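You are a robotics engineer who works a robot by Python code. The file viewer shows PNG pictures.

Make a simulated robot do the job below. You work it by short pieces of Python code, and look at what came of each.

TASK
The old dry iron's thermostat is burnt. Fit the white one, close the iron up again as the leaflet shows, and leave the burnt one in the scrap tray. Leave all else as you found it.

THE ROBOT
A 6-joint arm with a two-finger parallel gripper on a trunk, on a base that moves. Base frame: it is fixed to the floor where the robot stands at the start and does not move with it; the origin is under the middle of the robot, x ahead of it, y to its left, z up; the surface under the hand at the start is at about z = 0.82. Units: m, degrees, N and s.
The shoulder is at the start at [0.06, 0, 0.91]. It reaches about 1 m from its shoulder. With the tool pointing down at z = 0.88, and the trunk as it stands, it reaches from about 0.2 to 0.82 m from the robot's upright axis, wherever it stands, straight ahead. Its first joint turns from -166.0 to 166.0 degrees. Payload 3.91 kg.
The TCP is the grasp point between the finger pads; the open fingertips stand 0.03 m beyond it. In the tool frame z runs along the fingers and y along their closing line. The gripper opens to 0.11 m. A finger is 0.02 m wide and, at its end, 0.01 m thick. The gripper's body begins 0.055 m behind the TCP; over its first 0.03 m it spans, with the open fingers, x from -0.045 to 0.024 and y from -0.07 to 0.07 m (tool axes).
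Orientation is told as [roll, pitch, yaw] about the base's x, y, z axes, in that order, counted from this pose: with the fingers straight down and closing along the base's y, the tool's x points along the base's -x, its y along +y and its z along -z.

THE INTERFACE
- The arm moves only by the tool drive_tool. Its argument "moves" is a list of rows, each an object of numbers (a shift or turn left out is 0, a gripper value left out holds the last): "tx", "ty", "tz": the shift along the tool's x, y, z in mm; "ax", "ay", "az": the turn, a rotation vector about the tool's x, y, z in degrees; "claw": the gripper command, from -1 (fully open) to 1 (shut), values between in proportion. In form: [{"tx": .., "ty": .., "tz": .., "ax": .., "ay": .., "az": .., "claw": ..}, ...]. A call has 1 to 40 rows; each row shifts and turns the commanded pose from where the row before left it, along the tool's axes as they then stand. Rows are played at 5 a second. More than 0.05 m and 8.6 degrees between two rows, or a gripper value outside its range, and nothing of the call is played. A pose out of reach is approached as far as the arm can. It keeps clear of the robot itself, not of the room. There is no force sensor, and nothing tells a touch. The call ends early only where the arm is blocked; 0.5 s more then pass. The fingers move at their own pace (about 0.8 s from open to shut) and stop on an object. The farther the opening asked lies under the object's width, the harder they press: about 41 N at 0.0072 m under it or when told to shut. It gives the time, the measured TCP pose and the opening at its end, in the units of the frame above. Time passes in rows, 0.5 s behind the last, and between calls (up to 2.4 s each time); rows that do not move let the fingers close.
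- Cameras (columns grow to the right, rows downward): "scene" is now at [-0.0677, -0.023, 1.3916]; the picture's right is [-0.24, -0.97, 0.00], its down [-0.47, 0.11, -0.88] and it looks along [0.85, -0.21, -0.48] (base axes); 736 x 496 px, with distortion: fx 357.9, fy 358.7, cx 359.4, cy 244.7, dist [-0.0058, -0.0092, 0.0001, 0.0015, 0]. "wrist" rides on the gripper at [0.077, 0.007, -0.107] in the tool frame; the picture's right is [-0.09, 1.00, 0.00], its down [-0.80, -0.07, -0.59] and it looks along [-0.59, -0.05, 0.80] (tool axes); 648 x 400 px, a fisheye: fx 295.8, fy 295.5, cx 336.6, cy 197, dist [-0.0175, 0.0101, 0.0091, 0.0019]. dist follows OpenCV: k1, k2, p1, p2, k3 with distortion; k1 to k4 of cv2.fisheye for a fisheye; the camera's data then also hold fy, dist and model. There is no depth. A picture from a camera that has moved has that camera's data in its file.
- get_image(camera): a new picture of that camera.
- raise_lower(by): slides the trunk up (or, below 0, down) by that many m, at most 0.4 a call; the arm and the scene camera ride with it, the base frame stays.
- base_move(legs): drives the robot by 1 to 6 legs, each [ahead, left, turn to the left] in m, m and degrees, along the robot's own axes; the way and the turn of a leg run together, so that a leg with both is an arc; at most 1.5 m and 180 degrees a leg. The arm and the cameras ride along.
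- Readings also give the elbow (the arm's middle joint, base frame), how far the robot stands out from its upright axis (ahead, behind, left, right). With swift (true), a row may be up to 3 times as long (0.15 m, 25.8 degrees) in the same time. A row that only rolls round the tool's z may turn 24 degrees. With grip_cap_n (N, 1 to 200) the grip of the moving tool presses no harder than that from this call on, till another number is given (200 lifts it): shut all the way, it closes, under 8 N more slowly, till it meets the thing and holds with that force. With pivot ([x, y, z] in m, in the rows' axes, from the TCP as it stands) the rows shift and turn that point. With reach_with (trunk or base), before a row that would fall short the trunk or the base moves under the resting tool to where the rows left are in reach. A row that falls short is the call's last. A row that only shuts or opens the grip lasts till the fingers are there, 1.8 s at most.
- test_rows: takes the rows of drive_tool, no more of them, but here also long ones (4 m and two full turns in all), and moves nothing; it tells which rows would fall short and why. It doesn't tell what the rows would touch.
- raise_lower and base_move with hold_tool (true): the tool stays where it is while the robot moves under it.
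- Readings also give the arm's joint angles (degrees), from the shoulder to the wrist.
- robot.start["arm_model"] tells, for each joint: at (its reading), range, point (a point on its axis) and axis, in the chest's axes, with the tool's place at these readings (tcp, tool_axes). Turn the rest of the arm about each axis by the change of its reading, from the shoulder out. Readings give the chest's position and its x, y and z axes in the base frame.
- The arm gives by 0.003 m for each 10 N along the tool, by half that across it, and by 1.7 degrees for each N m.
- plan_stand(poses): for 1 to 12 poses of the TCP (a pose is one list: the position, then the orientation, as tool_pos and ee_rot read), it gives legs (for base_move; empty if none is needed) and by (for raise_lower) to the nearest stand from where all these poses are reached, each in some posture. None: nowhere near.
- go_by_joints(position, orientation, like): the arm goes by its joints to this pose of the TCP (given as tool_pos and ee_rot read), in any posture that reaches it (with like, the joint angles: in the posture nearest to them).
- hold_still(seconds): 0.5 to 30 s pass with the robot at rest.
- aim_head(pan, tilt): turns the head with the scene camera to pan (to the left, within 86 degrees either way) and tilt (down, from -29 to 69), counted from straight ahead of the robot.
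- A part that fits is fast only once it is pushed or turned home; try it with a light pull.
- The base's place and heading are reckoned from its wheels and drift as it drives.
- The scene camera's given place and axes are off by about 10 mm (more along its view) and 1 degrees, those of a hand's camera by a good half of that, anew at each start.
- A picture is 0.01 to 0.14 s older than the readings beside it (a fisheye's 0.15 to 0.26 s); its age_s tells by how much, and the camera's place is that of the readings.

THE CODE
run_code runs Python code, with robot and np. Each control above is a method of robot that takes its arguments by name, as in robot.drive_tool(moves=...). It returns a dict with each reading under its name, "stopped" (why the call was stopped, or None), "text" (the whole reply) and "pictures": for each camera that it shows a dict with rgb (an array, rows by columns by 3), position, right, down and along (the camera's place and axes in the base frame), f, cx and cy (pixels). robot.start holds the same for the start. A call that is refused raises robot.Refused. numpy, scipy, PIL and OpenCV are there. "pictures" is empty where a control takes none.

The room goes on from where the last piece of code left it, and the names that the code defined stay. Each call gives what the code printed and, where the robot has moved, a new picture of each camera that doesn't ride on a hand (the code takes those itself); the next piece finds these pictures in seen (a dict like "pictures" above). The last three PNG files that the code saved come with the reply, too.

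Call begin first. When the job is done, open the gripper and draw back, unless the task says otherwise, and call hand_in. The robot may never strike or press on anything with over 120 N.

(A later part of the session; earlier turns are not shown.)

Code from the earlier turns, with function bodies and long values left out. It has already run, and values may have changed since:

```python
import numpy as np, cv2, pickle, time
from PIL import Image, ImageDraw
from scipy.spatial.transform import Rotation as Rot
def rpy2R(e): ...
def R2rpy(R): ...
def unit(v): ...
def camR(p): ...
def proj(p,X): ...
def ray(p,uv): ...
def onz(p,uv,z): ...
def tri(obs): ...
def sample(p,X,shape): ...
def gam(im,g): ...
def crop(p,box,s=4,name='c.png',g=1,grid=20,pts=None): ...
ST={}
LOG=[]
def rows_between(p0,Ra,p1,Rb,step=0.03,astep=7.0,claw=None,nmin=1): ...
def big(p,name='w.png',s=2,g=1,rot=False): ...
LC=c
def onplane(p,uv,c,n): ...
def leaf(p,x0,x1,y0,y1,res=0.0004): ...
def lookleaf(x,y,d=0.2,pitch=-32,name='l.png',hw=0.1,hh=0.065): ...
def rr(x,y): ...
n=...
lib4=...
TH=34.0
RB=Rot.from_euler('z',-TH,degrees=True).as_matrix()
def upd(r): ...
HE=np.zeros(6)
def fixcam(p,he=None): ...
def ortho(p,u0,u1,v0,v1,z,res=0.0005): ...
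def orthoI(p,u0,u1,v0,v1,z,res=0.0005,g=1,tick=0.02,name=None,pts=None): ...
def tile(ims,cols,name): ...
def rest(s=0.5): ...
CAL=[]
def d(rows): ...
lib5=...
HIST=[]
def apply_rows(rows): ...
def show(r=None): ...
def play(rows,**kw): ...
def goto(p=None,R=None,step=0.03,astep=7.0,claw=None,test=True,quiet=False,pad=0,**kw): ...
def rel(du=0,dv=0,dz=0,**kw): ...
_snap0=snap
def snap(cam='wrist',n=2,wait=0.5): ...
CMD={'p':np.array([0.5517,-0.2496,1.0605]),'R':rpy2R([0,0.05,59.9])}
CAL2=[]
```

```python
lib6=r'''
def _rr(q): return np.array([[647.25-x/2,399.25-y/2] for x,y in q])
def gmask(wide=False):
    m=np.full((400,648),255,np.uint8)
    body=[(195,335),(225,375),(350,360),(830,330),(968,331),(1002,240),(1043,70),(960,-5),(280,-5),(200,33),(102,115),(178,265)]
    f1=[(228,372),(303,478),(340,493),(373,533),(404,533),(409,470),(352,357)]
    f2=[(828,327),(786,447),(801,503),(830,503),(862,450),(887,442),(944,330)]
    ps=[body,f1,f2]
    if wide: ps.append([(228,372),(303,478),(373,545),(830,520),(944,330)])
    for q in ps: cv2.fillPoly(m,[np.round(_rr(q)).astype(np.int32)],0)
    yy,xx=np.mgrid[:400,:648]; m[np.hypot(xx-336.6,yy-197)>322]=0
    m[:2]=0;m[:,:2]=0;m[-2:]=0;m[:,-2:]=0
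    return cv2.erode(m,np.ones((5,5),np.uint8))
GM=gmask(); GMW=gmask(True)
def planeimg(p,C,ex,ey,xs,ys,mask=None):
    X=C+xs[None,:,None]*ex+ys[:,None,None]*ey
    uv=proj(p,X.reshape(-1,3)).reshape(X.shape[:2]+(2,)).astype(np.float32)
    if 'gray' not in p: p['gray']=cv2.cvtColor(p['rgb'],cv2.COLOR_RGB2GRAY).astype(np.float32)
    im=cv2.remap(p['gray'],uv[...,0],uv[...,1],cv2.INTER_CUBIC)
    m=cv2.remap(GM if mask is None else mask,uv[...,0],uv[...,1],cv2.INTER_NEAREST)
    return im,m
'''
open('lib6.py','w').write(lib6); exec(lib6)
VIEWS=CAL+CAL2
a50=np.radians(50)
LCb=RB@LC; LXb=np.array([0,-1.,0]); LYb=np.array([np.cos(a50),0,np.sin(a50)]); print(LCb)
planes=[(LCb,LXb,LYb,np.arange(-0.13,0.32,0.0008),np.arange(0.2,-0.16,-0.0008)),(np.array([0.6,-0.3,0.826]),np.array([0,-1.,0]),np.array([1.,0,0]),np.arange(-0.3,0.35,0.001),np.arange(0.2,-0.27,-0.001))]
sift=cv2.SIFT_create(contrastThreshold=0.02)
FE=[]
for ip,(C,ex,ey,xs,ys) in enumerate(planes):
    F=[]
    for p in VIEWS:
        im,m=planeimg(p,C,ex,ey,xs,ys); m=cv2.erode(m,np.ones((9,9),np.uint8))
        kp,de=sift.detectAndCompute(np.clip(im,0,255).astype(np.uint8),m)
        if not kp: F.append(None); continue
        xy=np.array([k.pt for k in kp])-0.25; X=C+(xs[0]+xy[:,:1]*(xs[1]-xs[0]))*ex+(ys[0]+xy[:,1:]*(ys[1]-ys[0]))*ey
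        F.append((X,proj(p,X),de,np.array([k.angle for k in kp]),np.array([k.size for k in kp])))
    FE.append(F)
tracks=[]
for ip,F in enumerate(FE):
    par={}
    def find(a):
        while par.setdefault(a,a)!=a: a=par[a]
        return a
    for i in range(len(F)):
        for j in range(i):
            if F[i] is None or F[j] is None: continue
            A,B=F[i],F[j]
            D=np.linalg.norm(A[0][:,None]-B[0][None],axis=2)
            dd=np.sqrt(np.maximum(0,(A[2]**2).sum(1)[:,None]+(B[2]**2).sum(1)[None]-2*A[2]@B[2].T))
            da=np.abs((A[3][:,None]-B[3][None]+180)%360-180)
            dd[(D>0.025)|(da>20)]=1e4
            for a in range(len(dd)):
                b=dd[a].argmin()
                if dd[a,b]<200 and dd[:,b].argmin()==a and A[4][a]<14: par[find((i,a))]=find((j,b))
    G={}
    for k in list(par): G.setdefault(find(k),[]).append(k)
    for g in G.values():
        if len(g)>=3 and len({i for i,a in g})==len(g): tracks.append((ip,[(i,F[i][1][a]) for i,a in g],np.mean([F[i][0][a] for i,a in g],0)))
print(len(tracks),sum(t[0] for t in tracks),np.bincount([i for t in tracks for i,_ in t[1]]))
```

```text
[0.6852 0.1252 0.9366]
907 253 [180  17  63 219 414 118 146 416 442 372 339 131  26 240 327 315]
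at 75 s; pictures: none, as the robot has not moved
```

```python
lib7=r'''
import scipy.sparse as sp
from scipy.sparse.linalg import spsolve
KK=dict(f=295.8,fy=295.5,cx=336.6,cy=197.0,d=np.array([-0.0175,0.0101,0.0091,0.0019]))
def fproj(c,k=np.zeros(6)):
    d=KK['d']; r=np.hypot(c[...,0],c[...,1])+1e-12; th=np.arctan2(r,c[...,2])
    td=th*(1+(d[0]+k[4])*th**2+(d[1]+k[5])*th**4+d[2]*th**6+d[3]*th**8)
    return np.stack([c[...,0]/r*td*(KK['f']+k[0])+KK['cx']+k[2],c[...,1]/r*td*(KK['fy']+k[1])+KK['cy']+k[3]],-1)
def BA(views,obs,X0,he0=np.zeros(6),sp_=0.001,sr_=0.002,sk=1e-4,spx=0.4,iters=12,D0=None,verbose=True):
    vi=np.array([o[0] for o in obs]); pi=np.array([o[1] for o in obs]); uv=np.array([o[2] for o in obs])
    P0=np.array([p['pos0'] for p in views]); M0=np.array([p['M0'] for p in views]); TP=np.array([p['tp'] for p in views])
    nv=len(views); he=he0.copy(); D=np.zeros((nv,6)) if D0 is None else D0.copy(); X=X0.copy(); k=np.zeros(6)
    def cams(he,D):
        Q=Rot.from_rotvec(D[:,3:]).as_matrix()
        M=Q@M0@Rot.from_rotvec(he[3:]).as_matrix(); P=TP+D[:,:3]+np.einsum('nij,nj->ni',Q,P0+M0@he[:3]-TP)
        return P,M
    def f(he,D,X,k):
        P,M=cams(he,D); return fproj(np.einsum('ni,nij->nj',X[pi]-P[vi],M[vi]),k)-uv
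    n=len(obs); N=12+6*nv+3*len(X); rows=np.arange(2*n)
    pri=np.concatenate([[1/.01]*3,[1/.02]*3,1/(sk*np.array([1,1,1,1,.005,.005])),np.tile([1/sp_]*3+[1/sr_]*3,nv),np.full(3*len(X),1/0.3)])
    for it in range(iters):
        r=f(he,D,X,k); e=np.linalg.norm(r,axis=1); c=max(1.5*spx,4*0.6**it)
        w=np.repeat(1/np.sqrt(1+(e/c)**2),2)/spx
        I=[];J=[];Vv=[];h=1e-6
        def add(col,rr): I.append(rows);J.append(np.repeat(col,2));Vv.append(((rr-r)/h).ravel()*w)
        for a in range(6):
            dl=np.eye(6)[a]*h
            add(np.full(n,a),f(he+dl,D,X,k)); add(np.full(n,6+a),f(he,D,X,k+dl)); add(12+6*vi+a,f(he,D+dl,X,k))
            if a<3: add(12+6*nv+3*pi+a,f(he,D,X+dl[:3],k))
        A=sp.csr_matrix((np.concatenate(Vv),(np.concatenate(I),np.concatenate(J))),shape=(2*n,N))
        x=np.concatenate([he,k,D.ravel(),(X-X0).ravel()])
        H=(A.T@A+sp.diags(pri**2)).tocsc(); g=A.T@(r.ravel()*w)+pri**2*x
        dx=-spsolve(H,g)
        he=he+dx[:6];k=k+dx[6:12];D=D+dx[12:12+6*nv].reshape(-1,6);X=X+dx[12+6*nv:].reshape(-1,3)
    r=f(he,D,X,k); e=np.linalg.norm(r,axis=1)
    E=np.zeros((N,12));E[:12]=np.eye(12); cov=spsolve(H,E)[:12]
    if verbose: print('med err',np.median(e),'he mm/deg',he[:3]*1000,np.degrees(he[3:]),'sd',np.sqrt(np.diag(cov))[:3]*1000,np.degrees(np.sqrt(np.diag(cov))[3:6]),'k',k)
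    P,M=cams(he,D)
    return dict(he=he,D=D,X=X,k=k,e=e,P=P,M=M)
def setcam(p,P,M):
    p['position']=P.copy(); p['right'],p['down'],p['along']=M.T.copy()
'''
open('lib7.py','w').write(lib7); exec(lib7)
obs=[(i,k,uv) for k,t in enumerate(tracks) for i,uv in t[1]]; X0=np.array([t[2] for t in tracks])
t0=time.time(); B=BA(VIEWS,obs,X0); print(time.time()-t0)
for p,D in zip(VIEWS,B['D']):
    print(np.round(D[:3]*1000,1),np.round(np.degrees(D[3:]),2), (np.round((p['tp']+D[:3]-p['cp'])*1000,1),np.round(np.degrees((Rot.from_rotvec(D[3:])*Rot.from_matrix(p['tR']@p['cR'].T)).as_rotvec()),2)) if 'cp' in p else '')
B2=BA(VIEWS,obs,X0,sk=3)
```

```text
med err 0.1616881915988181 he mm/deg [-6.2802  4.1758 -4.7925] [ 0.0322  0.2189 -0.1635] sd [0.3942 1.0157 1.4268] [0.0426 0.0903 0.118 ] k [ 0. -0. -0.  0. -0. -0.]
3.5215017795562744
[1.  0.5 0.1] [ 0.03 -0.03  0.01] 
[-0.2  0.1 -0.2] [ 0.02  0.01 -0.04] 
[-0.4 -0.3 -0.7] [-0.03  0.02 -0.04] 
[ 0.2 -0.4  0.4] [-0.07 -0.01  0.  ] 
[-0.2  0.5  0.9] [0.   0.05 0.04] 
[0.  0.4 0.4] [ 0.02 -0.02 -0.08] 
[-1.5 -1.3  0.4] [-0.01 -0.03  0.05] (array([-1.2, -0.5,  1.5]), array([-0.33, -0.19, -0.05]))
[0.5 0.5 0.1] [-0.03  0.05 -0.11] (array([-0.4,  1.5,  0.1]), array([-0.03, -0.25, -0.01]))
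[ 0.2 -0.4 -0.6] [0.02 0.03 0.02] (array([ 0.4,  1.4, -2. ]), array([-0.08, -0.17, -0.01]))
[-0.1  0.   0.1] [-0.03 -0.03 -0.13] (array([-0.8,  2.5, -0.6]), array([-0.28, -0.15, -0.05]))
[-0.9  0.2  0.3] [-0.03 -0.01 -0.04] (array([-1.9,  1.2,  1.3]), array([ 0.04, -0.37, -0.04]))
[-0.1  0.3 -1.3] [-0.03 -0.    0.14] (array([-0.1, -0.8, -1.7]), array([-0.13, -0.1 ,  0.14]))
[-0.5  0.5  0.6] [-0.02  0.02 -0.05] (array([1.4, 3.4, 1.7]), array([-0.02,  0.02, -0.15]))
[0.  0.2 0.1] [ 0.07 -0.01  0.14] (array([0. , 0.2, 0.8]), array([ 0.18, -0.29,  0.16]))
[ 0.5  0.4 -0.4] [0.02 0.03 0.14] (array([ 0.2,  0.6, -1.9]), array([-0.17, -0.17,  0.21]))
[ 1.5 -1.  -0.4] [ 0.1  -0.03 -0.07] (array([ 1.1, -3.1, -0.5]), array([ 0.1 , -0.33, -0.17]))
med err 0.160001156104115 he mm/deg [-6.2501  4.0262 -4.6718] [ 0.0387  0.1347 -0.1115] sd [0.4147 1.0632 1.5414] [0.0917 0.1187 0.1284] k [ 0.1016 -0.2338 -0.2692 -0.1127 -0.0003 -0.0004]
at 75 s; pictures: none, as the robot has not moved
```

```python
HE=B['he'].copy()
ref=VIEWS[-1]; setcam(ref,B['P'][-1],B['M'][-1])
g0=cv2.cvtColor(ref['rgb'],cv2.COLOR_RGB2GRAY)
idx=[n for n,o in enumerate(obs) if o[0]==len(VIEWS)-1 and B['e'][n]<0.5]
Xr=np.array([B['X'][obs[n][1]] for n in idx]); uv0=proj(ref,Xr).astype(np.float32)
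def pnp(p,X,uv,spx=0.3,sp_=0.001,sr_=0.002):
    P0=p['pos0']+p['M0']@HE[:3]; M0=p['M0']@Rot.from_rotvec(HE[3:]).as_matrix(); TP=p['tp']
    def cam(x):
        Q=Rot.from_rotvec(x[3:]).as_matrix(); return TP+x[:3]+Q@(P0-TP),Q@M0
    def res(x):
        P,M=cam(x); return fproj((X-P)@M)-uv
    x=np.zeros(6)
    for it in range(10):
        r=res(x); e=np.linalg.norm(r,axis=1); c=max(1.5*spx,3*0.6**it); w=np.repeat(1/np.sqrt(1+(e/c)**2),2)/spx
        J=np.stack([(res(x+np.eye(6)[a]*1e-6)-r).ravel()/1e-6*w for a in range(6)],1)
        pr=np.array([1/sp_]*3+[1/sr_]*3)**2; H=J.T@J+np.diag(pr)
        x=x-np.linalg.solve(H,J.T@(r.ravel()*w)+pr*x)
    return x,cam(x),np.linalg.norm(res(x),axis=1),np.sqrt(np.diag(np.linalg.inv(H)))
def trk(lbl,wait=0.5):
    p=snap(n=1,wait=wait); g=cv2.cvtColor(p['rgb'],cv2.COLOR_RGB2GRAY)
    uv,st,er=cv2.calcOpticalFlowPyrLK(g0,g,uv0,proj(p,Xr).astype(np.float32),winSize=(11,11),maxLevel=1,flags=cv2.OPTFLOW_USE_INITIAL_FLOW)
    ok=st[:,0]==1; x,c,e,sd=pnp(p,Xr[ok],uv[ok].astype(float),spx=0.15,sp_=0.003,sr_=0.005)
    T=p['tp']+x[:3]
    print(lbl,'cmd',np.round(CMD['p']*1000,1),'true-cmd',np.round((T-CMD['p'])*1000,2),'read-true',np.round(-x[:3]*1000,1),'rot',np.round(np.degrees((Rot.from_rotvec(x[3:])*Rot.from_matrix(p['tR']@p['cR'].T)).as_rotvec()),2),'rd',np.round(np.degrees(x[3:]),2),'e',round(np.median(e),2),'chest',p['r']['chest position'])
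trk('0')
for i in range(4): rel(du=0.5,quiet=True); trk('+u')
for i in range(4): rel(du=-0.5,quiet=True); trk('-u')
for i in range(4): rel(dv=0.5,quiet=True); trk('+v')
for i in range(4): rel(dv=-0.5,quiet=True); trk('-v')
for i in range(3): rel(dz=1,quiet=True); trk('+z')
for i in range(3): rel(dz=-1,quiet=True); trk('-z')
for dd in [(20,0,0),(0,20,0),(0,0,20),(-20,0,0),(0,-20,0)]:
    rel(*dd,quiet=True); rel(*(-np.array(dd)),quiet=True); trk(str(dd)); 
trk('w',2)
```

```text
0 cmd [ 640. -300.  970.] true-cmd [ 1.   -3.24 -0.36] read-true [-1.4  1.   0.4] rot [ 0.11 -0.32 -0.18] rd [ 0.11 -0.02 -0.08] e 0.11 chest [0.1838, -0.2802, 0.9091]
+u cmd [ 640.5 -300.   970. ] true-cmd [ 1.62 -1.56  0.57] read-true [-0.3  0.1 -0.2] rot [-0.02 -0.24 -0.06] rd [-0.02  0.06  0.04] e 0.24 chest [0.1838, -0.2802, 0.9091]
+u cmd [ 641. -300.  970.] true-cmd [ 1.09 -1.58  0.62] read-true [-0.2  0.1 -0.2] rot [-0.02 -0.25 -0.07] rd [-0.02  0.05  0.03] e 0.21 chest [0.1838, -0.2802, 0.9091]
+u cmd [ 641.5 -300.   970. ] true-cmd [ 1.41 -0.66 -0.19] read-true [-0.4 -0.3  1.1] rot [ 0.02 -0.31 -0.17] rd [ 0.02 -0.01 -0.07] e 0.05 chest [0.1838, -0.2802, 0.9091]
+u cmd [ 642. -300.  970.] true-cmd [ 0.75 -0.87 -0.29] read-true [-0.2 -0.2  1.1] rot [ 0.04 -0.32 -0.19] rd [ 0.04 -0.02 -0.09] e 0.47 chest [0.1838, -0.2802, 0.9091]
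-u cmd [ 641.5 -300.   970. ] true-cmd [ 1.65 -1.17  0.03] read-true [-0.9  0.1  0.8] rot [ 0.07 -0.32 -0.2 ] rd [ 0.07 -0.02 -0.1 ] e 0.33 chest [0.1838, -0.2802, 0.9091]
-u cmd [ 641. -300.  970.] true-cmd [ 2.25 -1.05 -0.01] read-true [-1.   0.   0.8] rot [ 0.05 -0.32 -0.18] rd [ 0.05 -0.02 -0.08] e 0.24 chest [0.1838, -0.2802, 0.9091]
-u cmd [ 640.5 -300.   970. ] true-cmd [0.67 1.12 1.02] read-true [-0.8 -0.7 -0.1] rot [ 0.06 -0.33 -0.18] rd [ 0.06 -0.03 -0.08] e 0.29 chest [0.1838, -0.2802, 0.9091]
-u cmd [ 640. -300.  970.] true-cmd [-1.18 -0.04  0.76] read-true [ 0.3  0.1 -0.7] rot [ 0.02 -0.26 -0.08] rd [0.02 0.04 0.02] e 0.12 chest [0.1837, -0.2802, 0.9091]
+v cmd [ 640.  -299.5  970. ] true-cmd [-1.23 -0.46  0.65] read-true [ 0.3 -0.1 -0.5] rot [ 0.   -0.26 -0.07] rd [0.   0.04 0.03] e 0.32 chest [0.1837, -0.2802, 0.9091]
+v cmd [ 640. -299.  970.] true-cmd [ 0.38 -0.02 -0.35] read-true [-0.6  0.6  0.6] rot [-0.04 -0.23 -0.07] rd [-0.04  0.07  0.03] e 0.17 chest [0.1837, -0.2802, 0.9091]
+v cmd [ 640.  -298.5  970. ] true-cmd [ 0.29 -0.17 -0.03] read-true [-0.6  0.7  0.6] rot [-0.04 -0.23 -0.08] rd [-0.04  0.07  0.02] e 0.07 chest [0.1837, -0.2802, 0.9091]
+v cmd [ 640. -298.  970.] true-cmd [ 1.04  1.69 -0.6 ] read-true [-0.4 -0.6  1.4] rot [-0.02 -0.35 -0.08] rd [-0.02 -0.05  0.02] e 0.24 chest [0.1837, -0.2802, 0.9091]
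-v cmd [ 640.  -298.5  970. ] true-cmd [-0.31 -0.83  2.83] read-true [-0.4  0.5 -0.9] rot [-0.01 -0.31 -0.19] rd [-0.01 -0.01 -0.09] e 0.08 chest [0.1837, -0.2802, 0.9091]
-v cmd [ 640. -299.  970.] true-cmd [ 1.14 -0.6   0.3 ] read-true [-0.7  0.8  0.6] rot [ 0.   -0.32 -0.13] rd [ 0.   -0.02 -0.03] e 0.24 chest [0.1837, -0.2802, 0.9091]
-v cmd [ 640.  -299.5  970. ] true-cmd [-0.47  0.94  0.59] read-true [ 0.6 -0.6  0.4] rot [-0.06 -0.3  -0.09] rd [-0.06 -0.    0.01] e 0.12 chest [0.1837, -0.2802, 0.9091]
-v cmd [ 640. -300.  970.] true-cmd [-0.48  1.41  0.71] read-true [ 0.6 -0.6  0.3] rot [-0.05 -0.3  -0.1 ] rd [-0.05  0.   -0.  ] e 0.07 chest [0.1837, -0.2802, 0.9091]
+z cmd [ 640. -300.  971.] true-cmd [ 0.26 -1.02  0.49] read-true [-0.  -0.2  0.2] rot [-0.03 -0.22 -0.1 ] rd [-0.03  0.08  0.  ] e 0.23 chest [0.1837, -0.2802, 0.9091]
+z cmd [ 640. -300.  972.] true-cmd [ 1.49 -0.32 -0.52] read-true [-0.8  0.5  0.7] rot [ 0.08 -0.31 -0.09] rd [ 0.08 -0.01  0.01] e 0.07 chest [0.1837, -0.2802, 0.9091]
+z cmd [ 640. -300.  973.] true-cmd [ 0.02 -0.51  1.63] read-true [ 0.1  0.4 -0.4] rot [-0.03 -0.24 -0.11] rd [-0.03  0.06 -0.01] e 0.18 chest [0.1837, -0.2802, 0.9091]
-z cmd [ 640. -300.  972.] true-cmd [1.96 0.51 0.22] read-true [-0.6 -0.4  0.9] rot [ 0.01 -0.27 -0.22] rd [ 0.01  0.03 -0.12] e 0.07 chest [0.1838, -0.2802, 0.9091]
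-z cmd [ 640. -300.  971.] true-cmd [-0.02  0.8  -0.03] read-true [-0.9 -0.3  0.6] rot [ 0.07 -0.22 -0.16] rd [ 0.07  0.08 -0.06] e 0.21 chest [0.1837, -0.2802, 0.9091]
-z cmd [ 640. -300.  970.] true-cmd [-0.15  1.29  1.  ] read-true [-0.3 -0.   0.2] rot [-0.03 -0.27 -0.17] rd [-0.03  0.03 -0.07] e 0.06 chest [0.1837, -0.2802, 0.9091]
(20, 0, 0) cmd [ 640. -300.  970.] true-cmd [-1.36  0.84 -0.79] read-true [0.4 0.3 0.4] rot [-0.18 -0.24 -0.12] rd [-0.08  0.06 -0.02] e 0.22 chest [0.1838, -0.2802, 0.9091]
(0, 20, 0) cmd [ 640. -300.  970.] true-cmd [ 2.58 -0.53  0.13] read-true [-0.5  0.8 -0.1] rot [ 0.   -0.34 -0.17] rd [ 0.1  -0.04 -0.07] e 0.35 chest [0.1838, -0.2802, 0.9091]
(0, 0, 20) cmd [ 640. -300.  970.] true-cmd [1.63 0.76 0.52] read-true [-0.2  0.2  0.3] rot [-0.03 -0.28 -0.13] rd [ 0.07  0.02 -0.03] e 0.05 chest [0.1838, -0.2802, 0.9091]
(-20, 0, 0) cmd [ 640. -300.  970.] true-cmd [-1.17  0.03  3.03] read-true [ 0.4  0.3 -0.2] rot [-0.11 -0.28 -0.09] rd [-0.01  0.02  0.01] e 0.08 chest [0.1837, -0.2802, 0.9091]
(0, -20, 0) cmd [ 640. -300.  970.] true-cmd [-0.85  0.05  1.63] read-true [ 0.5  0.2 -0.2] rot [-0.12 -0.27 -0.09] rd [-0.02  0.03  0.01] e 0.13 chest [0.1837, -0.2802, 0.9091]
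w cmd [ 640. -300.  970.] true-cmd [-0.84  0.02  1.78] read-true [ 0.4  0.3 -0.3] rot [-0.11 -0.28 -0.09] rd [-0.    0.02  0.01] e 0.06 chest [0.1837, -0.2802, 0.9091]
at 108 s; pictures: scene
```

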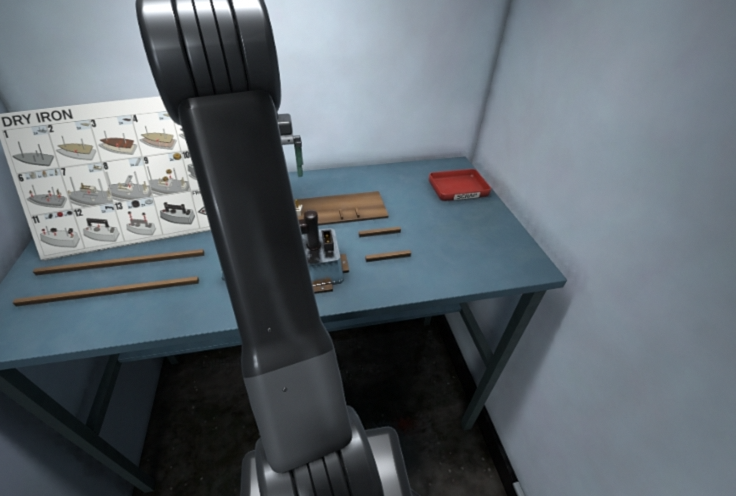

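```python
seq=LOG[-29:]
def shift(a,b,box):
    x0,y0,x1,y1=box
    A=cv2.cvtColor(a['rgb'],cv2.COLOR_RGB2GRAY).astype(np.float32); Bb=cv2.cvtColor(b['rgb'],cv2.COLOR_RGB2GRAY).astype(np.float32)
    W=np.array([[1,0,x0],[0,1,y0]],np.float32)
    cc,W=cv2.findTransformECC(A[y0:y1,x0:x1].copy(),Bb,W,cv2.MOTION_TRANSLATION,(3,100,1e-6),None,5)
    return W[:,2]-[x0,y0]
Xt=onz(seq[0],(320,116),0.84); Xl=onz(seq[0],(510,122),0.86)
def camcmd(p):
    q=dict(p); q['position']=p['position']-p['tp']+p['cp']; return q
for p in seq:
    print(np.round(p['cp']*1000,1),'img',np.round(shift(seq[0],p,(275,90,365,145)),2),np.round(shift(seq[0],p,(470,100,550,150)),2),'read',np.round(proj(p,Xt)[0]-proj(seq[0],Xt)[0],2),'cmd',np.round(proj(camcmd(p),Xt)[0]-proj(camcmd(seq[0]),Xt)[0],2),p['age_s'])
```

```text
[ 640. -300.  970.] img [-0. -0.] [ 0.01 -0.01] read [0. 0.] cmd [0. 0.] 0.253
[ 640.5 -300.   970. ] img [-0.43 -0.59] [ 0.32 -0.6 ] read [ 0.02 -1.92] cmd [1.04 0.08] 0.262
[ 641. -300.  970.] img [-0.41 -0.63] [ 0.33 -0.62] read [ 0.02 -1.92] cmd [ 0.98 -0.45] 0.231
[ 641.5 -300.   970. ] img [-0.81 -1.06] [-0.71 -1.19] read [ 0.3  -2.68] cmd [ 1.84 -0.87] 0.233
[ 642. -300.  970.] img [-0.82 -1.01] [-0.62 -1.18] read [ 0.31 -2.64] cmd [ 1.68 -1.45] 0.235
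[ 641.5 -300.   970. ] img [-1.42 -0.59] [-0.62 -0.72] read [-0.53 -1.49] cmd [0.91 0.  ] 0.238
[ 641. -300.  970.] img [-1.4  -0.69] [-0.64 -0.78] read [-0.52 -1.52] cmd [0.98 0.5 ] 0.24
[ 640.5 -300.   970. ] img [-1.98  0.36] [-1.4  0.1] read [-0.18 -0.24] cmd [2.76 0.17] 0.242
[ 640. -300.  970.] img [-2.01  1.7 ] [-1.39  1.51] read [-1.39  0.2 ] cmd [ 1.07 -0.44] 0.262
[ 640.  -299.5  970. ] img [-2.    1.73] [-1.37  1.55] read [-1.32  0.14] cmd [ 0.46 -0.5 ] 0.247
[ 640. -299.  970.] img [-3.01  1.71] [-2.4   1.39] read [-3.02  0.6 ] cmd [0.17 0.72] 0.233
[ 640.  -298.5  970. ] img [-3.5   1.68] [-2.9   1.29] read [-3.56  0.57] cmd [-0.5   0.73] 0.252
[ 640. -298.  970.] img [-5.17  1.6 ] [-4.29  0.99] read [-3.65  0.16] cmd [0.19 1.24] 0.255
[ 640.  -298.5  970. ] img [-3.9   2.12] [-3.08  1.67] read [-3.8  1.6] cmd [-1.9   1.89] 0.241
[ 640. -299.  970.] img [-3.61  1.16] [-2.9   0.75] read [-3.76  0.41] cmd [-0.98  1.43] 0.244
[ 640.  -299.5  970. ] img [-2.66  1.  ] [-2.11  0.73] read [-1.48 -1.21] cmd [ 1.37 -0.46] 0.231
[ 640. -300.  970.] img [-2.65  1.06] [-2.09  0.74] read [-1.48 -1.16] cmd [ 1.93 -0.47] 0.233
[ 640. -300.  971.] img [-1.99  1.13] [-1.76  0.86] read [-1.15 -0.52] cmd [0.02 0.37] 0.235
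[ 640. -300.  972.] img [-1.75  0.72] [-2.48  0.45] read [-1.26 -0.04] cmd [1.57 0.97] 0.254
[ 640. -300.  973.] img [-2.14  0.34] [-3.53 -0.12] read [-2.02 -1.1 ] cmd [ 0.3  -0.26] 0.24
[ 640. -300.  972.] img [-2.44  0.  ] [-2.8  -0.38] read [-1.17 -1.26] cmd [1.59 0.81] 0.26
[ 640. -300.  971.] img [-1.92  1.45] [-2.28  1.17] read [-0.69  0.44] cmd [ 2.31 -0.06] 0.245
[ 640. -300.  970.] img [-2.51  1.85] [-2.25  1.56] read [-1.84  0.6 ] cmd [2.03 0.78] 0.248
[ 640. -300.  970.] img [-3.62  2.53] [-2.34  2.21] read [-3.5   0.52] cmd [ 0.27 -0.52] 0.236
[ 640. -300.  970.] img [-2.42 -0.15] [-1.35 -0.44] read [-2.18 -0.88] cmd [0.89 1.48] 0.258
[ 640. -300.  970.] img [-2.82  0.15] [-2.04 -0.19] read [-2.19 -1.32] cmd [1.62 0.68] 0.263
[ 640. -300.  970.] img [-2.45  1.32] [-2.62  1.01] read [-2.21 -0.36] cmd [0.43 0.16] 0.251
[ 640. -300.  970.] img [-2.13  1.51] [-2.55  1.22] read [-1.8  -0.31] cmd [0.93 0.11] 0.256
[ 640. -300.  970.] img [-2.07  1.49] [-2.57  1.18] read [-1.85 -0.21] cmd [0.92 0.15] 0.261
at 108 s; pictures: none, as the robot has not moved
```

```python
ws=[p for p in LOG if 'pos0' in p and p.get('cam')=='wrist']
mp=np.array([p['tR'].T@(p['pos0']-p['tp']) for p in ws]); mR=Rot.from_matrix([p['tR'].T@p['M0'] for p in ws])
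MP0=mp.mean(0); MR0=mR.mean().as_matrix(); print(MP0*1000,mp.std(0)*1000,np.degrees((mR*mR.mean().inv()).as_rotvec().std(0)))
def mount(): return MP0+MR0@HE[:3], MR0@Rot.from_rotvec(HE[3:]).as_matrix()
def tcp_of(p):
    mp_,mR_=mount(); R=camR(p)@mR_.T; return p['position']-R@mp_,R
print(mount())
for p in seq:
    g=cv2.cvtColor(p['rgb'],cv2.COLOR_RGB2GRAY); fixcam(p); Tc,Rc=tcp_of(p)
    uv,st,er=cv2.calcOpticalFlowPyrLK(g0,g,uv0,proj(p,Xr).astype(np.float32),winSize=(11,11),maxLevel=1,flags=cv2.OPTFLOW_USE_INITIAL_FLOW)
    ok=st[:,0]==1; x,c,e,sd=pnp(p,Xr[ok],uv[ok].astype(float),spx=0.15,sp_=0.003,sr_=0.005)
    setcam(p,*c); T,R=tcp_of(p)
    print(np.round(p['cp']*1000,1),'true-cmd',np.round((T-p['cp'])*1000,2),'camread-true',np.round((Tc-T)*1000,1),'read-true',np.round((p['tp']-T)*1000,1),np.round(np.degrees(Rot.from_matrix(R@p['cR'].T).as_rotvec()),2),round(np.median(e),2))
print(sd)
```

```text
[  77.2886    6.0845 -107.0614] [0.9331 0.6932 0.9047] [0.0796 0.0678 0.0628]
(array([ 0.0773, -0.0002, -0.1134]), array([[-0.0833, -0.8018, -0.5918],
       [ 0.9965, -0.0676, -0.0487],
       [-0.0009, -0.5938,  0.8046]]))
[ 640. -300.  970.] true-cmd [ 1.37 -2.09  0.35] camread-true [-1.4  1.   0.4] read-true [-1.8 -0.1 -0.4] [-0.04 -0.28 -0.13] 0.11
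[ 640.5 -300.   970. ] true-cmd [ 1.89 -1.74 -0.54] camread-true [-0.3  0.1 -0.2] read-true [-0.5  0.3  0.9] [-0.05 -0.28 -0.11] 0.24
[ 641. -300.  970.] true-cmd [ 1.36 -1.76 -0.48] camread-true [-0.2  0.1 -0.2] read-true [-0.5  0.3  0.9] [-0.05 -0.28 -0.12] 0.21
[ 641.5 -300.   970. ] true-cmd [ 0.82 -1.36  0.82] camread-true [-0.4 -0.3  1.1] read-true [0.2 0.4 0.1] [-0.04 -0.28 -0.13] 0.05
[ 642. -300.  970.] true-cmd [ 0.2  -1.49  0.81] camread-true [-0.2 -0.2  1.1] read-true [ 0.3  0.4 -0. ] [-0.03 -0.29 -0.14] 0.47
[ 641.5 -300.   970. ] true-cmd [ 0.76 -1.    0.  ] camread-true [-0.9  0.1  0.8] read-true [ 0.  -0.   0.8] [-0.03 -0.26 -0.13] 0.33
[ 641. -300.  970.] true-cmd [ 1.37 -0.89 -0.02] camread-true [-1.   0.   0.8] read-true [-0.1 -0.1  0.8] [-0.05 -0.27 -0.11] 0.24
[ 640.5 -300.   970. ] true-cmd [ 0.74 -0.37  0.3 ] camread-true [-0.8 -0.7 -0.1] read-true [-0.9  0.8  0.6] [-0.04 -0.27 -0.14] 0.29
[ 640. -300.  970.] true-cmd [ 0.05 -0.21 -0.17] camread-true [ 0.3  0.1 -0.7] read-true [-0.9  0.2  0.3] [-0.04 -0.27 -0.12] 0.12
[ 640.  -299.5  970. ] true-cmd [ 0.13 -0.61 -0.29] camread-true [ 0.3 -0.1 -0.5] read-true [-1.1  0.1  0.4] [-0.06 -0.27 -0.11] 0.32
[ 640. -299.  970.] true-cmd [-0.02 -0.28  0.16] camread-true [-0.6  0.6  0.6] read-true [-0.2  0.9  0.1] [-0.04 -0.28 -0.12] 0.17
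[ 640.  -298.5  970. ] true-cmd [-0.05 -0.35  0.47] camread-true [-0.6  0.7  0.6] read-true [-0.2  0.9  0.1] [-0.04 -0.27 -0.13] 0.07
[ 640. -298.  970.] true-cmd [0.13 0.61 0.74] camread-true [-0.4 -0.6  1.4] read-true [0.5 0.5 0.1] [-0.04 -0.27 -0.12] 0.24
[ 640.  -298.5  970. ] true-cmd [-0.26  0.05  0.12] camread-true [-0.4  0.5 -0.9] read-true [-0.5 -0.4  1.8] [-0.04 -0.27 -0.12] 0.08
[ 640. -299.  970.] true-cmd [0.5  0.26 0.4 ] camread-true [-0.7  0.8  0.6] read-true [-0.1 -0.1  0.5] [-0.05 -0.28 -0.12] 0.24
[ 640.  -299.5  970. ] true-cmd [ 0.6 -0.1  0.3] camread-true [ 0.6 -0.6  0.4] read-true [-0.5  0.4  0.7] [-0.04 -0.28 -0.12] 0.12
[ 640. -300.  970.] true-cmd [0.59 0.37 0.32] camread-true [ 0.6 -0.6  0.3] read-true [-0.5  0.4  0.7] [-0.04 -0.27 -0.12] 0.07
[ 640. -300.  971.] true-cmd [ 0.32 -0.23 -0.39] camread-true [-0.  -0.2  0.2] read-true [-0.1 -1.   1.1] [-0.03 -0.28 -0.13] 0.23
[ 640. -300.  972.] true-cmd [ 0.08 -0.3   0.11] camread-true [-0.8  0.5  0.7] read-true [0.6 0.5 0.1] [-0.04 -0.28 -0.13] 0.07
[ 640. -300.  973.] true-cmd [0.07 0.14 0.43] camread-true [ 0.1  0.4 -0.4] read-true [ 0.  -0.3  0.8] [-0.04 -0.27 -0.13] 0.18
[ 640. -300.  972.] true-cmd [0.92 0.23 0.06] camread-true [-0.6 -0.4  0.9] read-true [ 0.4 -0.1  1. ] [-0.04 -0.27 -0.12] 0.07
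[ 640. -300.  971.] true-cmd [-0.27 -0.09  0.32] camread-true [-0.9 -0.3  0.6] read-true [-0.6  0.6  0.3] [-0.04 -0.29 -0.12] 0.21
[ 640. -300.  970.] true-cmd [-0.33  0.33  0.55] camread-true [-0.3 -0.   0.2] read-true [-0.1  0.9  0.7] [-0.04 -0.27 -0.12] 0.06
[ 640. -300.  970.] true-cmd [-0.37  1.2  -0.81] camread-true [0.4 0.3 0.4] read-true [-0.6 -0.   0.4] [-0.04 -0.27 -0.12] 0.22
[ 640. -300.  970.] true-cmd [ 1.9  -0.13 -0.1 ] camread-true [-0.5  0.8 -0.1] read-true [0.1 0.4 0.1] [-0.03 -0.28 -0.13] 0.35
[ 640. -300.  970.] true-cmd [1.52 0.43 0.35] camread-true [-0.2  0.2  0.3] read-true [-0.1  0.5  0.4] [-0.05 -0.26 -0.12] 0.05
[ 640. -300.  970.] true-cmd [-0.07  0.32  1.26] camread-true [ 0.4  0.3 -0.2] read-true [-0.7  0.   1.5] [-0.04 -0.27 -0.12] 0.08
[ 640. -300.  970.] true-cmd [-0.4   0.07  1.57] camread-true [ 0.5  0.2 -0.2] read-true [ 0.   0.2 -0.2] [-0.05 -0.27 -0.12] 0.13
[ 640. -300.  970.] true-cmd [-0.39  0.05  1.62] camread-true [ 0.4  0.3 -0.3] read-true [-0.   0.3 -0.1] [-0.04 -0.27 -0.12] 0.06
[0.     0.     0.     0.0002 0.0003 0.0001]
at 108 s; pictures: none, as the robot has not moved
```

```python
for p,P_,M_ in zip(VIEWS,B['P'],B['M']): setcam(p,P_,M_)
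Xb=B['X'][[i for i,t in enumerate(tracks) if t[0]==1]]
print(np.histogram(Xb[:,2],bins=np.arange(0.81,0.86,0.002)))
Xl=B['X'][[i for i,t in enumerate(tracks) if t[0]==0]]
c=np.median(Xl,0)
for it in range(5):
    ok=np.ones(len(Xl),bool) if it==0 else np.abs((Xl-c)@n)<[0,0.01,0.003,0.001,0.001][it]
    c=Xl[ok].mean(0); n=np.linalg.svd(Xl[ok]-c,full_matrices=False)[2][2]
print(c,n,ok.sum(),np.degrees(np.arccos(abs(n[2]))),np.degrees(np.arctan(n[1]/n[0])))
LPC,LPN=c,n*np.sign(n[2])
p=VIEWS[0]
def tool2w(p,Q):
    T,R=tcp_of(p); return T+np.atleast_2d(Q)@R.T
fp=[(x,y,z) for x in(-.01,.01) for y in (-.065,-.055,.055,.065) for z in (0.03,0)]+[(0,0,0),(0,0,0.03)]
crop(p,(200,90,560,260),4,'c.png',g=0.7,pts=proj(p,tool2w(p,fp)))
orthoI(VIEWS[0],0.33,0.80,-0.9,0.25,0.82,res=0.0008,tick=0.05,name='o.png')
```

```text
(array([ 2,  0,  1,  4,  3,  5,  6, 20,  6,  9,  2,  5,  3,  2,  3,  4, 14, 12,  6,  2,  4,  5,  5,  2]), array([0.81 , 0.812, 0.814, 0.816, 0.818, 0.82 , 0.822, 0.824, 0.826, 0.828, 0.83 , 0.832, 0.834, 0.836, 0.838, 0.84 , 0.842, 0.844, 0.846, 0.848, 0.85 ,
       0.852, 0.854, 0.856, 0.858]))
[ 0.6791 -0.0597  0.9242] [ 0.8609  0.0944 -0.5   ] 564 60.002190256306235 6.255796031167264
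at 108 s; pictures: c.png, o.png
```

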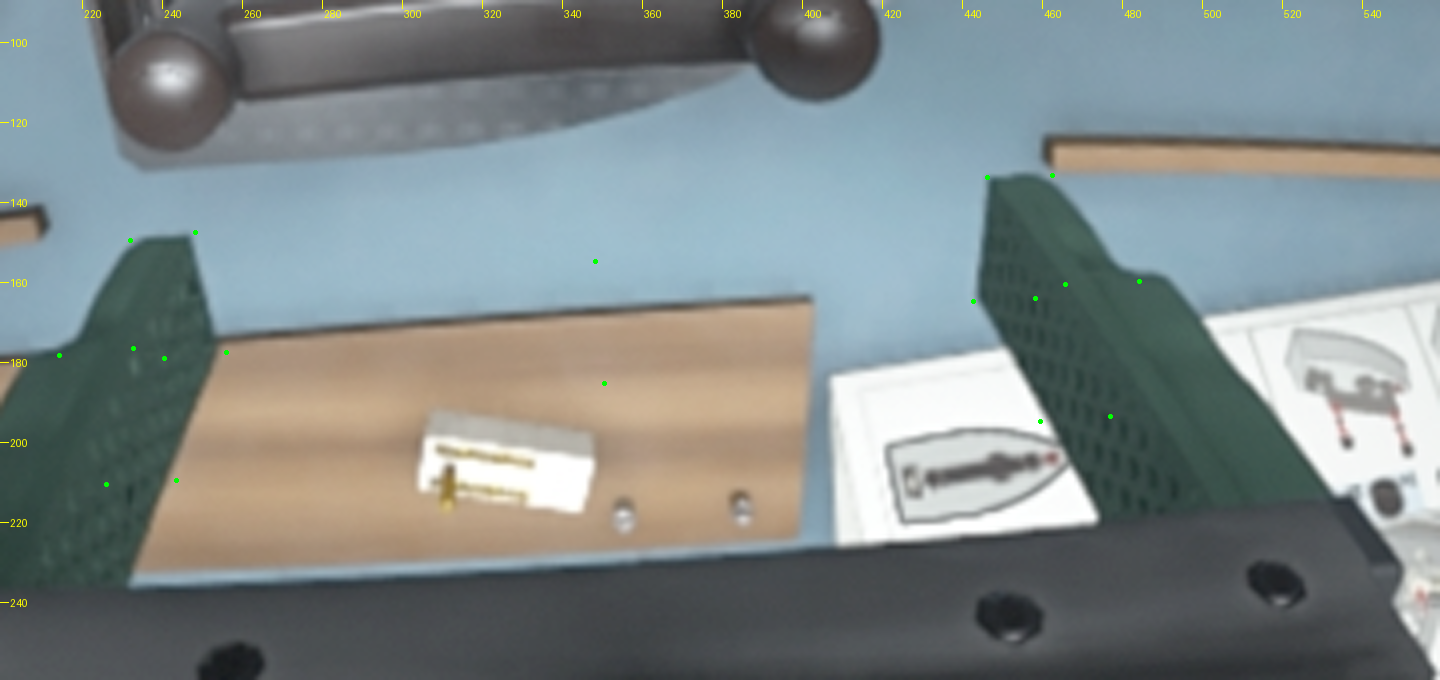

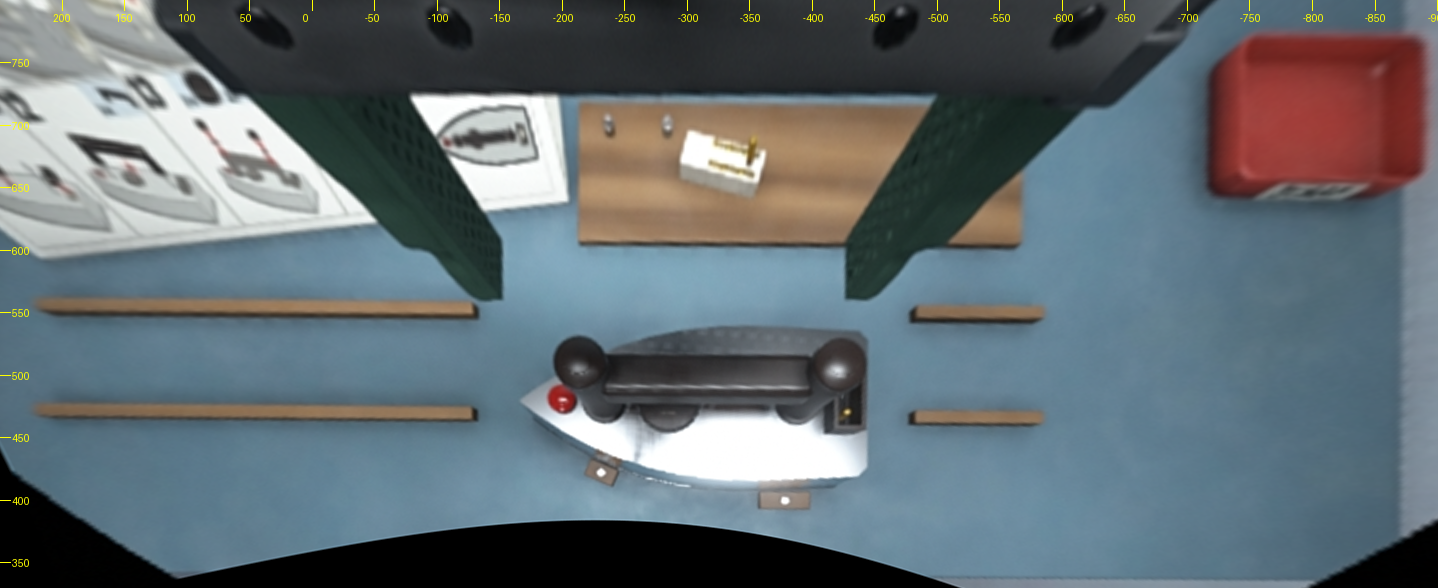

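```python
lib8=r'''
def vview(p,X,half=0.03,n=400,g=0.7,up=(0,0,1),lines=None,pts=None,label=None,ticks=True):
    """pinhole view centred on X; image plane through X, normal to the ray; half size in m"""
    X=np.asarray(X,float); o=np.asarray(p['position']); w=unit(X-o); up=np.array(up,float)
    hw,hh=(half,half) if np.isscalar(half) else half; res=2*hw/n; nh=int(round(2*hh/res))
    ex=unit(np.cross(w,up)); ey=np.cross(w,ex)
    xs=(np.arange(n)-n/2+.5)*res; ys=(np.arange(nh)-nh/2+.5)*res
    G=X+xs[None,:,None]*ex+ys[:,None,None]*ey
    I=Image.fromarray(gam(sample(p,G,(nh,n)),g)); D=ImageDraw.Draw(I)
    def to(Q):
        Q=np.atleast_2d(Q); d=Q-o; Z=o+d*(np.linalg.norm(X-o)/(d@w))[:,None]-X
        return np.stack([Z@ex/res+n/2-.5,Z@ey/res+nh/2-.5],1)
    def back(x,y): return proj(p,X+(x-n/2+.5)*res*ex+(y-nh/2+.5)*res*ey)[0]
    cols=[(0,255,0),(255,0,255),(0,255,255),(255,255,0),(255,128,0)]
    for k,L in enumerate(lines or []):
        for x,y in to(L): D.point((round(x),round(y)),fill=cols[k%5]); D.point((round(x)+1,round(y)),fill=cols[k%5])
    if pts is not None:
        for x,y in to(pts): D.line([x-3,y,x+3,y],fill=(255,0,0)); D.line([x,y-3,x,y+3],fill=(255,0,0))
    D.text((2,2),label or '#%s d=%.0f'%(p.get('id'),1000*np.linalg.norm(X-o)),fill=(255,255,0))
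    I.back=back; I.to=to; I.p=p
    return I
def circ(c,r,n=48):
    a=np.linspace(0,2*np.pi,n,endpoint=False); return np.asarray(c)+r*np.stack([np.cos(a),np.sin(a),0*a],1)
def seg(a,b,n=30): return np.linspace(np.asarray(a,float),np.asarray(b,float),n)
def vis(p,X,mask=None):
    u,v=proj(p,X)[0]; return 0<=u<647 and 0<=v<399 and (GM if mask is None else mask)[int(v),int(u)]>0
def mm(*a): return np.array(a,float)/1000
def refit(n0=0):
    H=HIST[n0:]
    dr=np.mean([Rot.from_matrix(h[3]@h[1].T).as_rotvec() for h in H],0)
    Q=Rot.from_rotvec(dr).as_matrix(); c=np.mean([h[0] for h in H],0); m=np.mean([h[2] for h in H],0)
    print('refit n',len(H),'rot',np.degrees(dr),'shift',(m-c)*1000)
    CMD['p']=m+Q@(CMD['p']-c); CMD['R']=Q@CMD['R']; del HIST[:]
'''
open('lib8.py','w').write(lib8); exec(lib8)
HIST[:]=HIST[:14]; refit()
N1=mm(467,-238,940); N2=mm(467,-378,940)
V1=[vview(p,N1,0.03,330) for p in VIEWS if vis(p,N1)]; V2=[vview(p,N2,0.03,330) for p in VIEWS if vis(p,N2)]
tile(V1,4,'a.png'); tile(V2,4,'b.png')
```

```text
refit n 14 rot [-0.0147 -0.2398 -0.0211] shift [0.1543 0.1663 0.2929]
at 108 s; pictures: a.png, b.png
```

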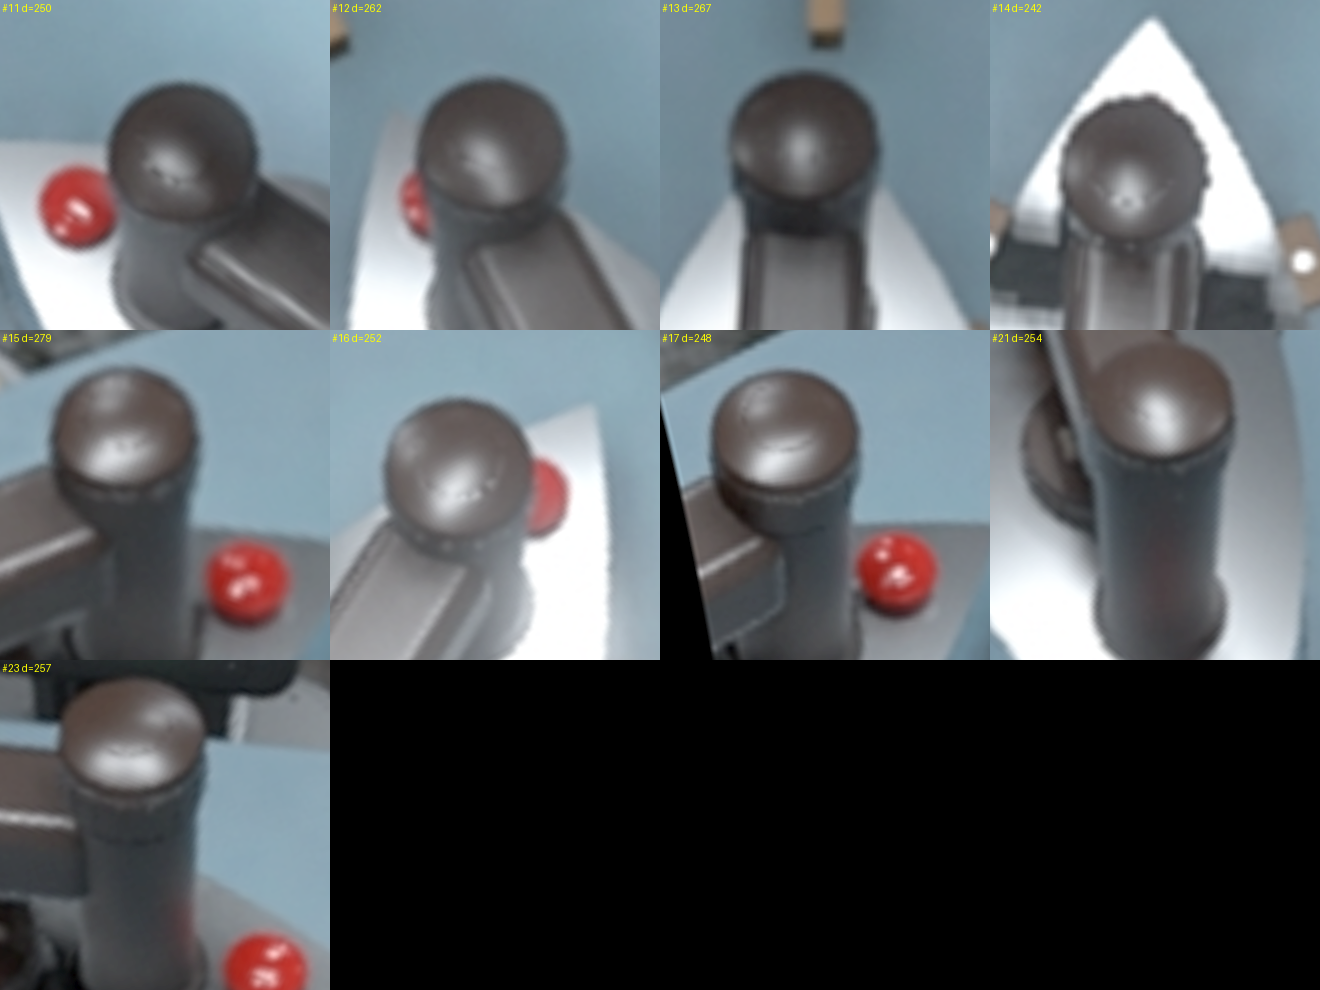

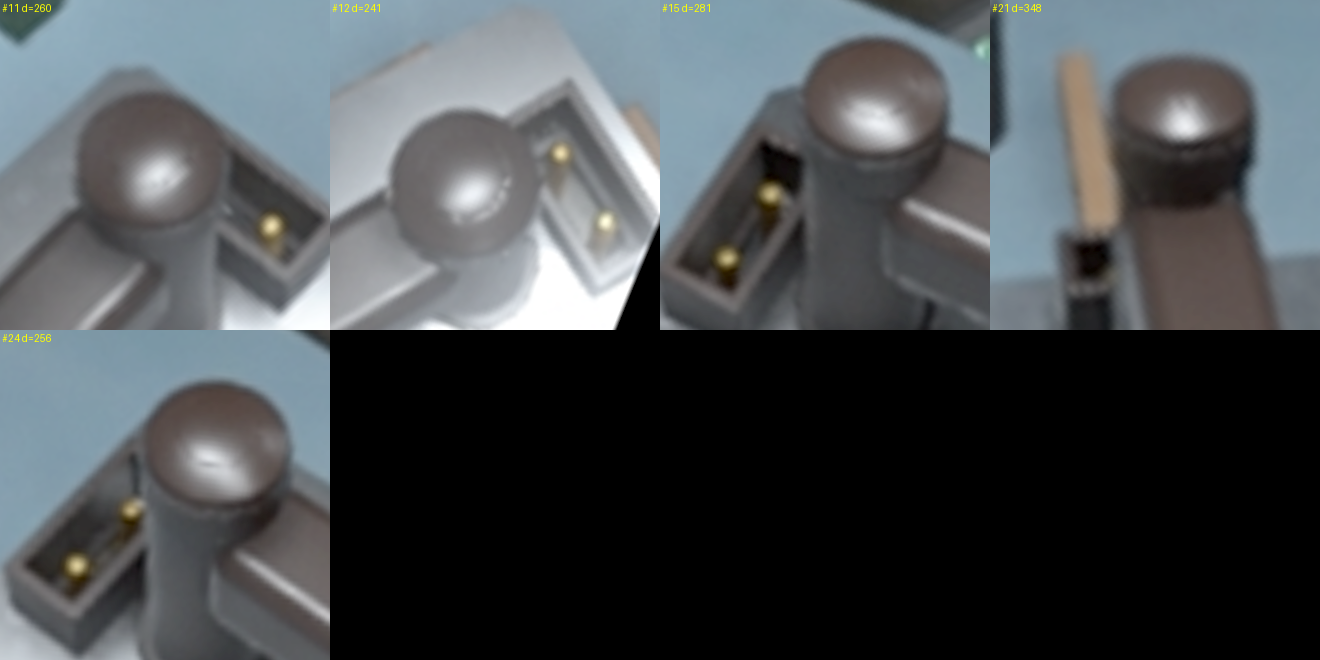

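```python
def triv(Vs,xy):
    X,e=tri([(I.p,I.back(*q)) for I,q in zip(Vs,xy) if q is not None]); print(np.round(X*1000,2),np.round(e,1).tolist()); return X
N1=triv(V1,[(183,148),(163,142),(146,135),(145,166),(124,98),(128,137),(125,100),(172,68),(133,71)])
N2=triv(V2,[(150,160),(135,182),(215,95),(193,98),(217,112)])
def camgoto(C,e,**kw):
    R=rpy2R(e); return goto(np.asarray(C)-R@mount()[0],R,**kw)
goto(mm(620,-300,1040),(0,0,0))
goto(mm(440,-300,1040),(0,0,0))
goto(mm(425,-240,1000),(0,-35,0)); A1=snap()
goto(mm(425,-378,1000),(0,-35,0)); A2=snap()
tile([vview(A1,mm(467,-250,905),(0.09,0.07),660),vview(A2,mm(467,-370,905),(0.09,0.07),660),vview(A1,N1-mm(0,0,10),0.025,660),vview(A2,N2-mm(0,0,10),0.025,660)],2,'a.png')
```

```text
[ 463.97 -243.9   961.05] [[-0.5, -0.7], [-0.1, -0.1], [-0.1, 0.2], [0.1, 0.0], [-0.1, 0.5], [-0.6, 0.4], [0.2, 0.2], [-0.3, 0.3], [0.5, -0.1]]
[ 462.89 -369.81  960.46] [[-0.5, -0.0], [-0.7, 0.1], [-0.9, 0.2], [-0.2, -0.1], [-0.2, -0.1]]
t 109.2 cmd [ 620. -300. 1040.] [0. 0. 0.] err [ 0.5  1.8 -0.9] [-0.1 -0.3 -0.1] open 110.1 q7 10.5 
t 111.3 cmd [ 440. -300. 1040.] [ 0.  0. -0.] err [ 0.3  0.6 -0.2] [ 0.  -0.  -0.1] open 110.1 q7 15.2 
t 112.9 cmd [ 425. -240. 1000.] [ -0. -35.  -0.] err [-0.6 -1.5 -0.7] [-0.2 -0.2  0.1] open 110.1 q7 53.0 
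t 115.3 cmd [ 425. -378. 1000.] [ -0. -35.  -0.] err [-1.7  2.3 -2.1] [-0.2 -0.  -0.1] open 110.1 q7 9.8
at 116 s; pictures: scene, a.png
```

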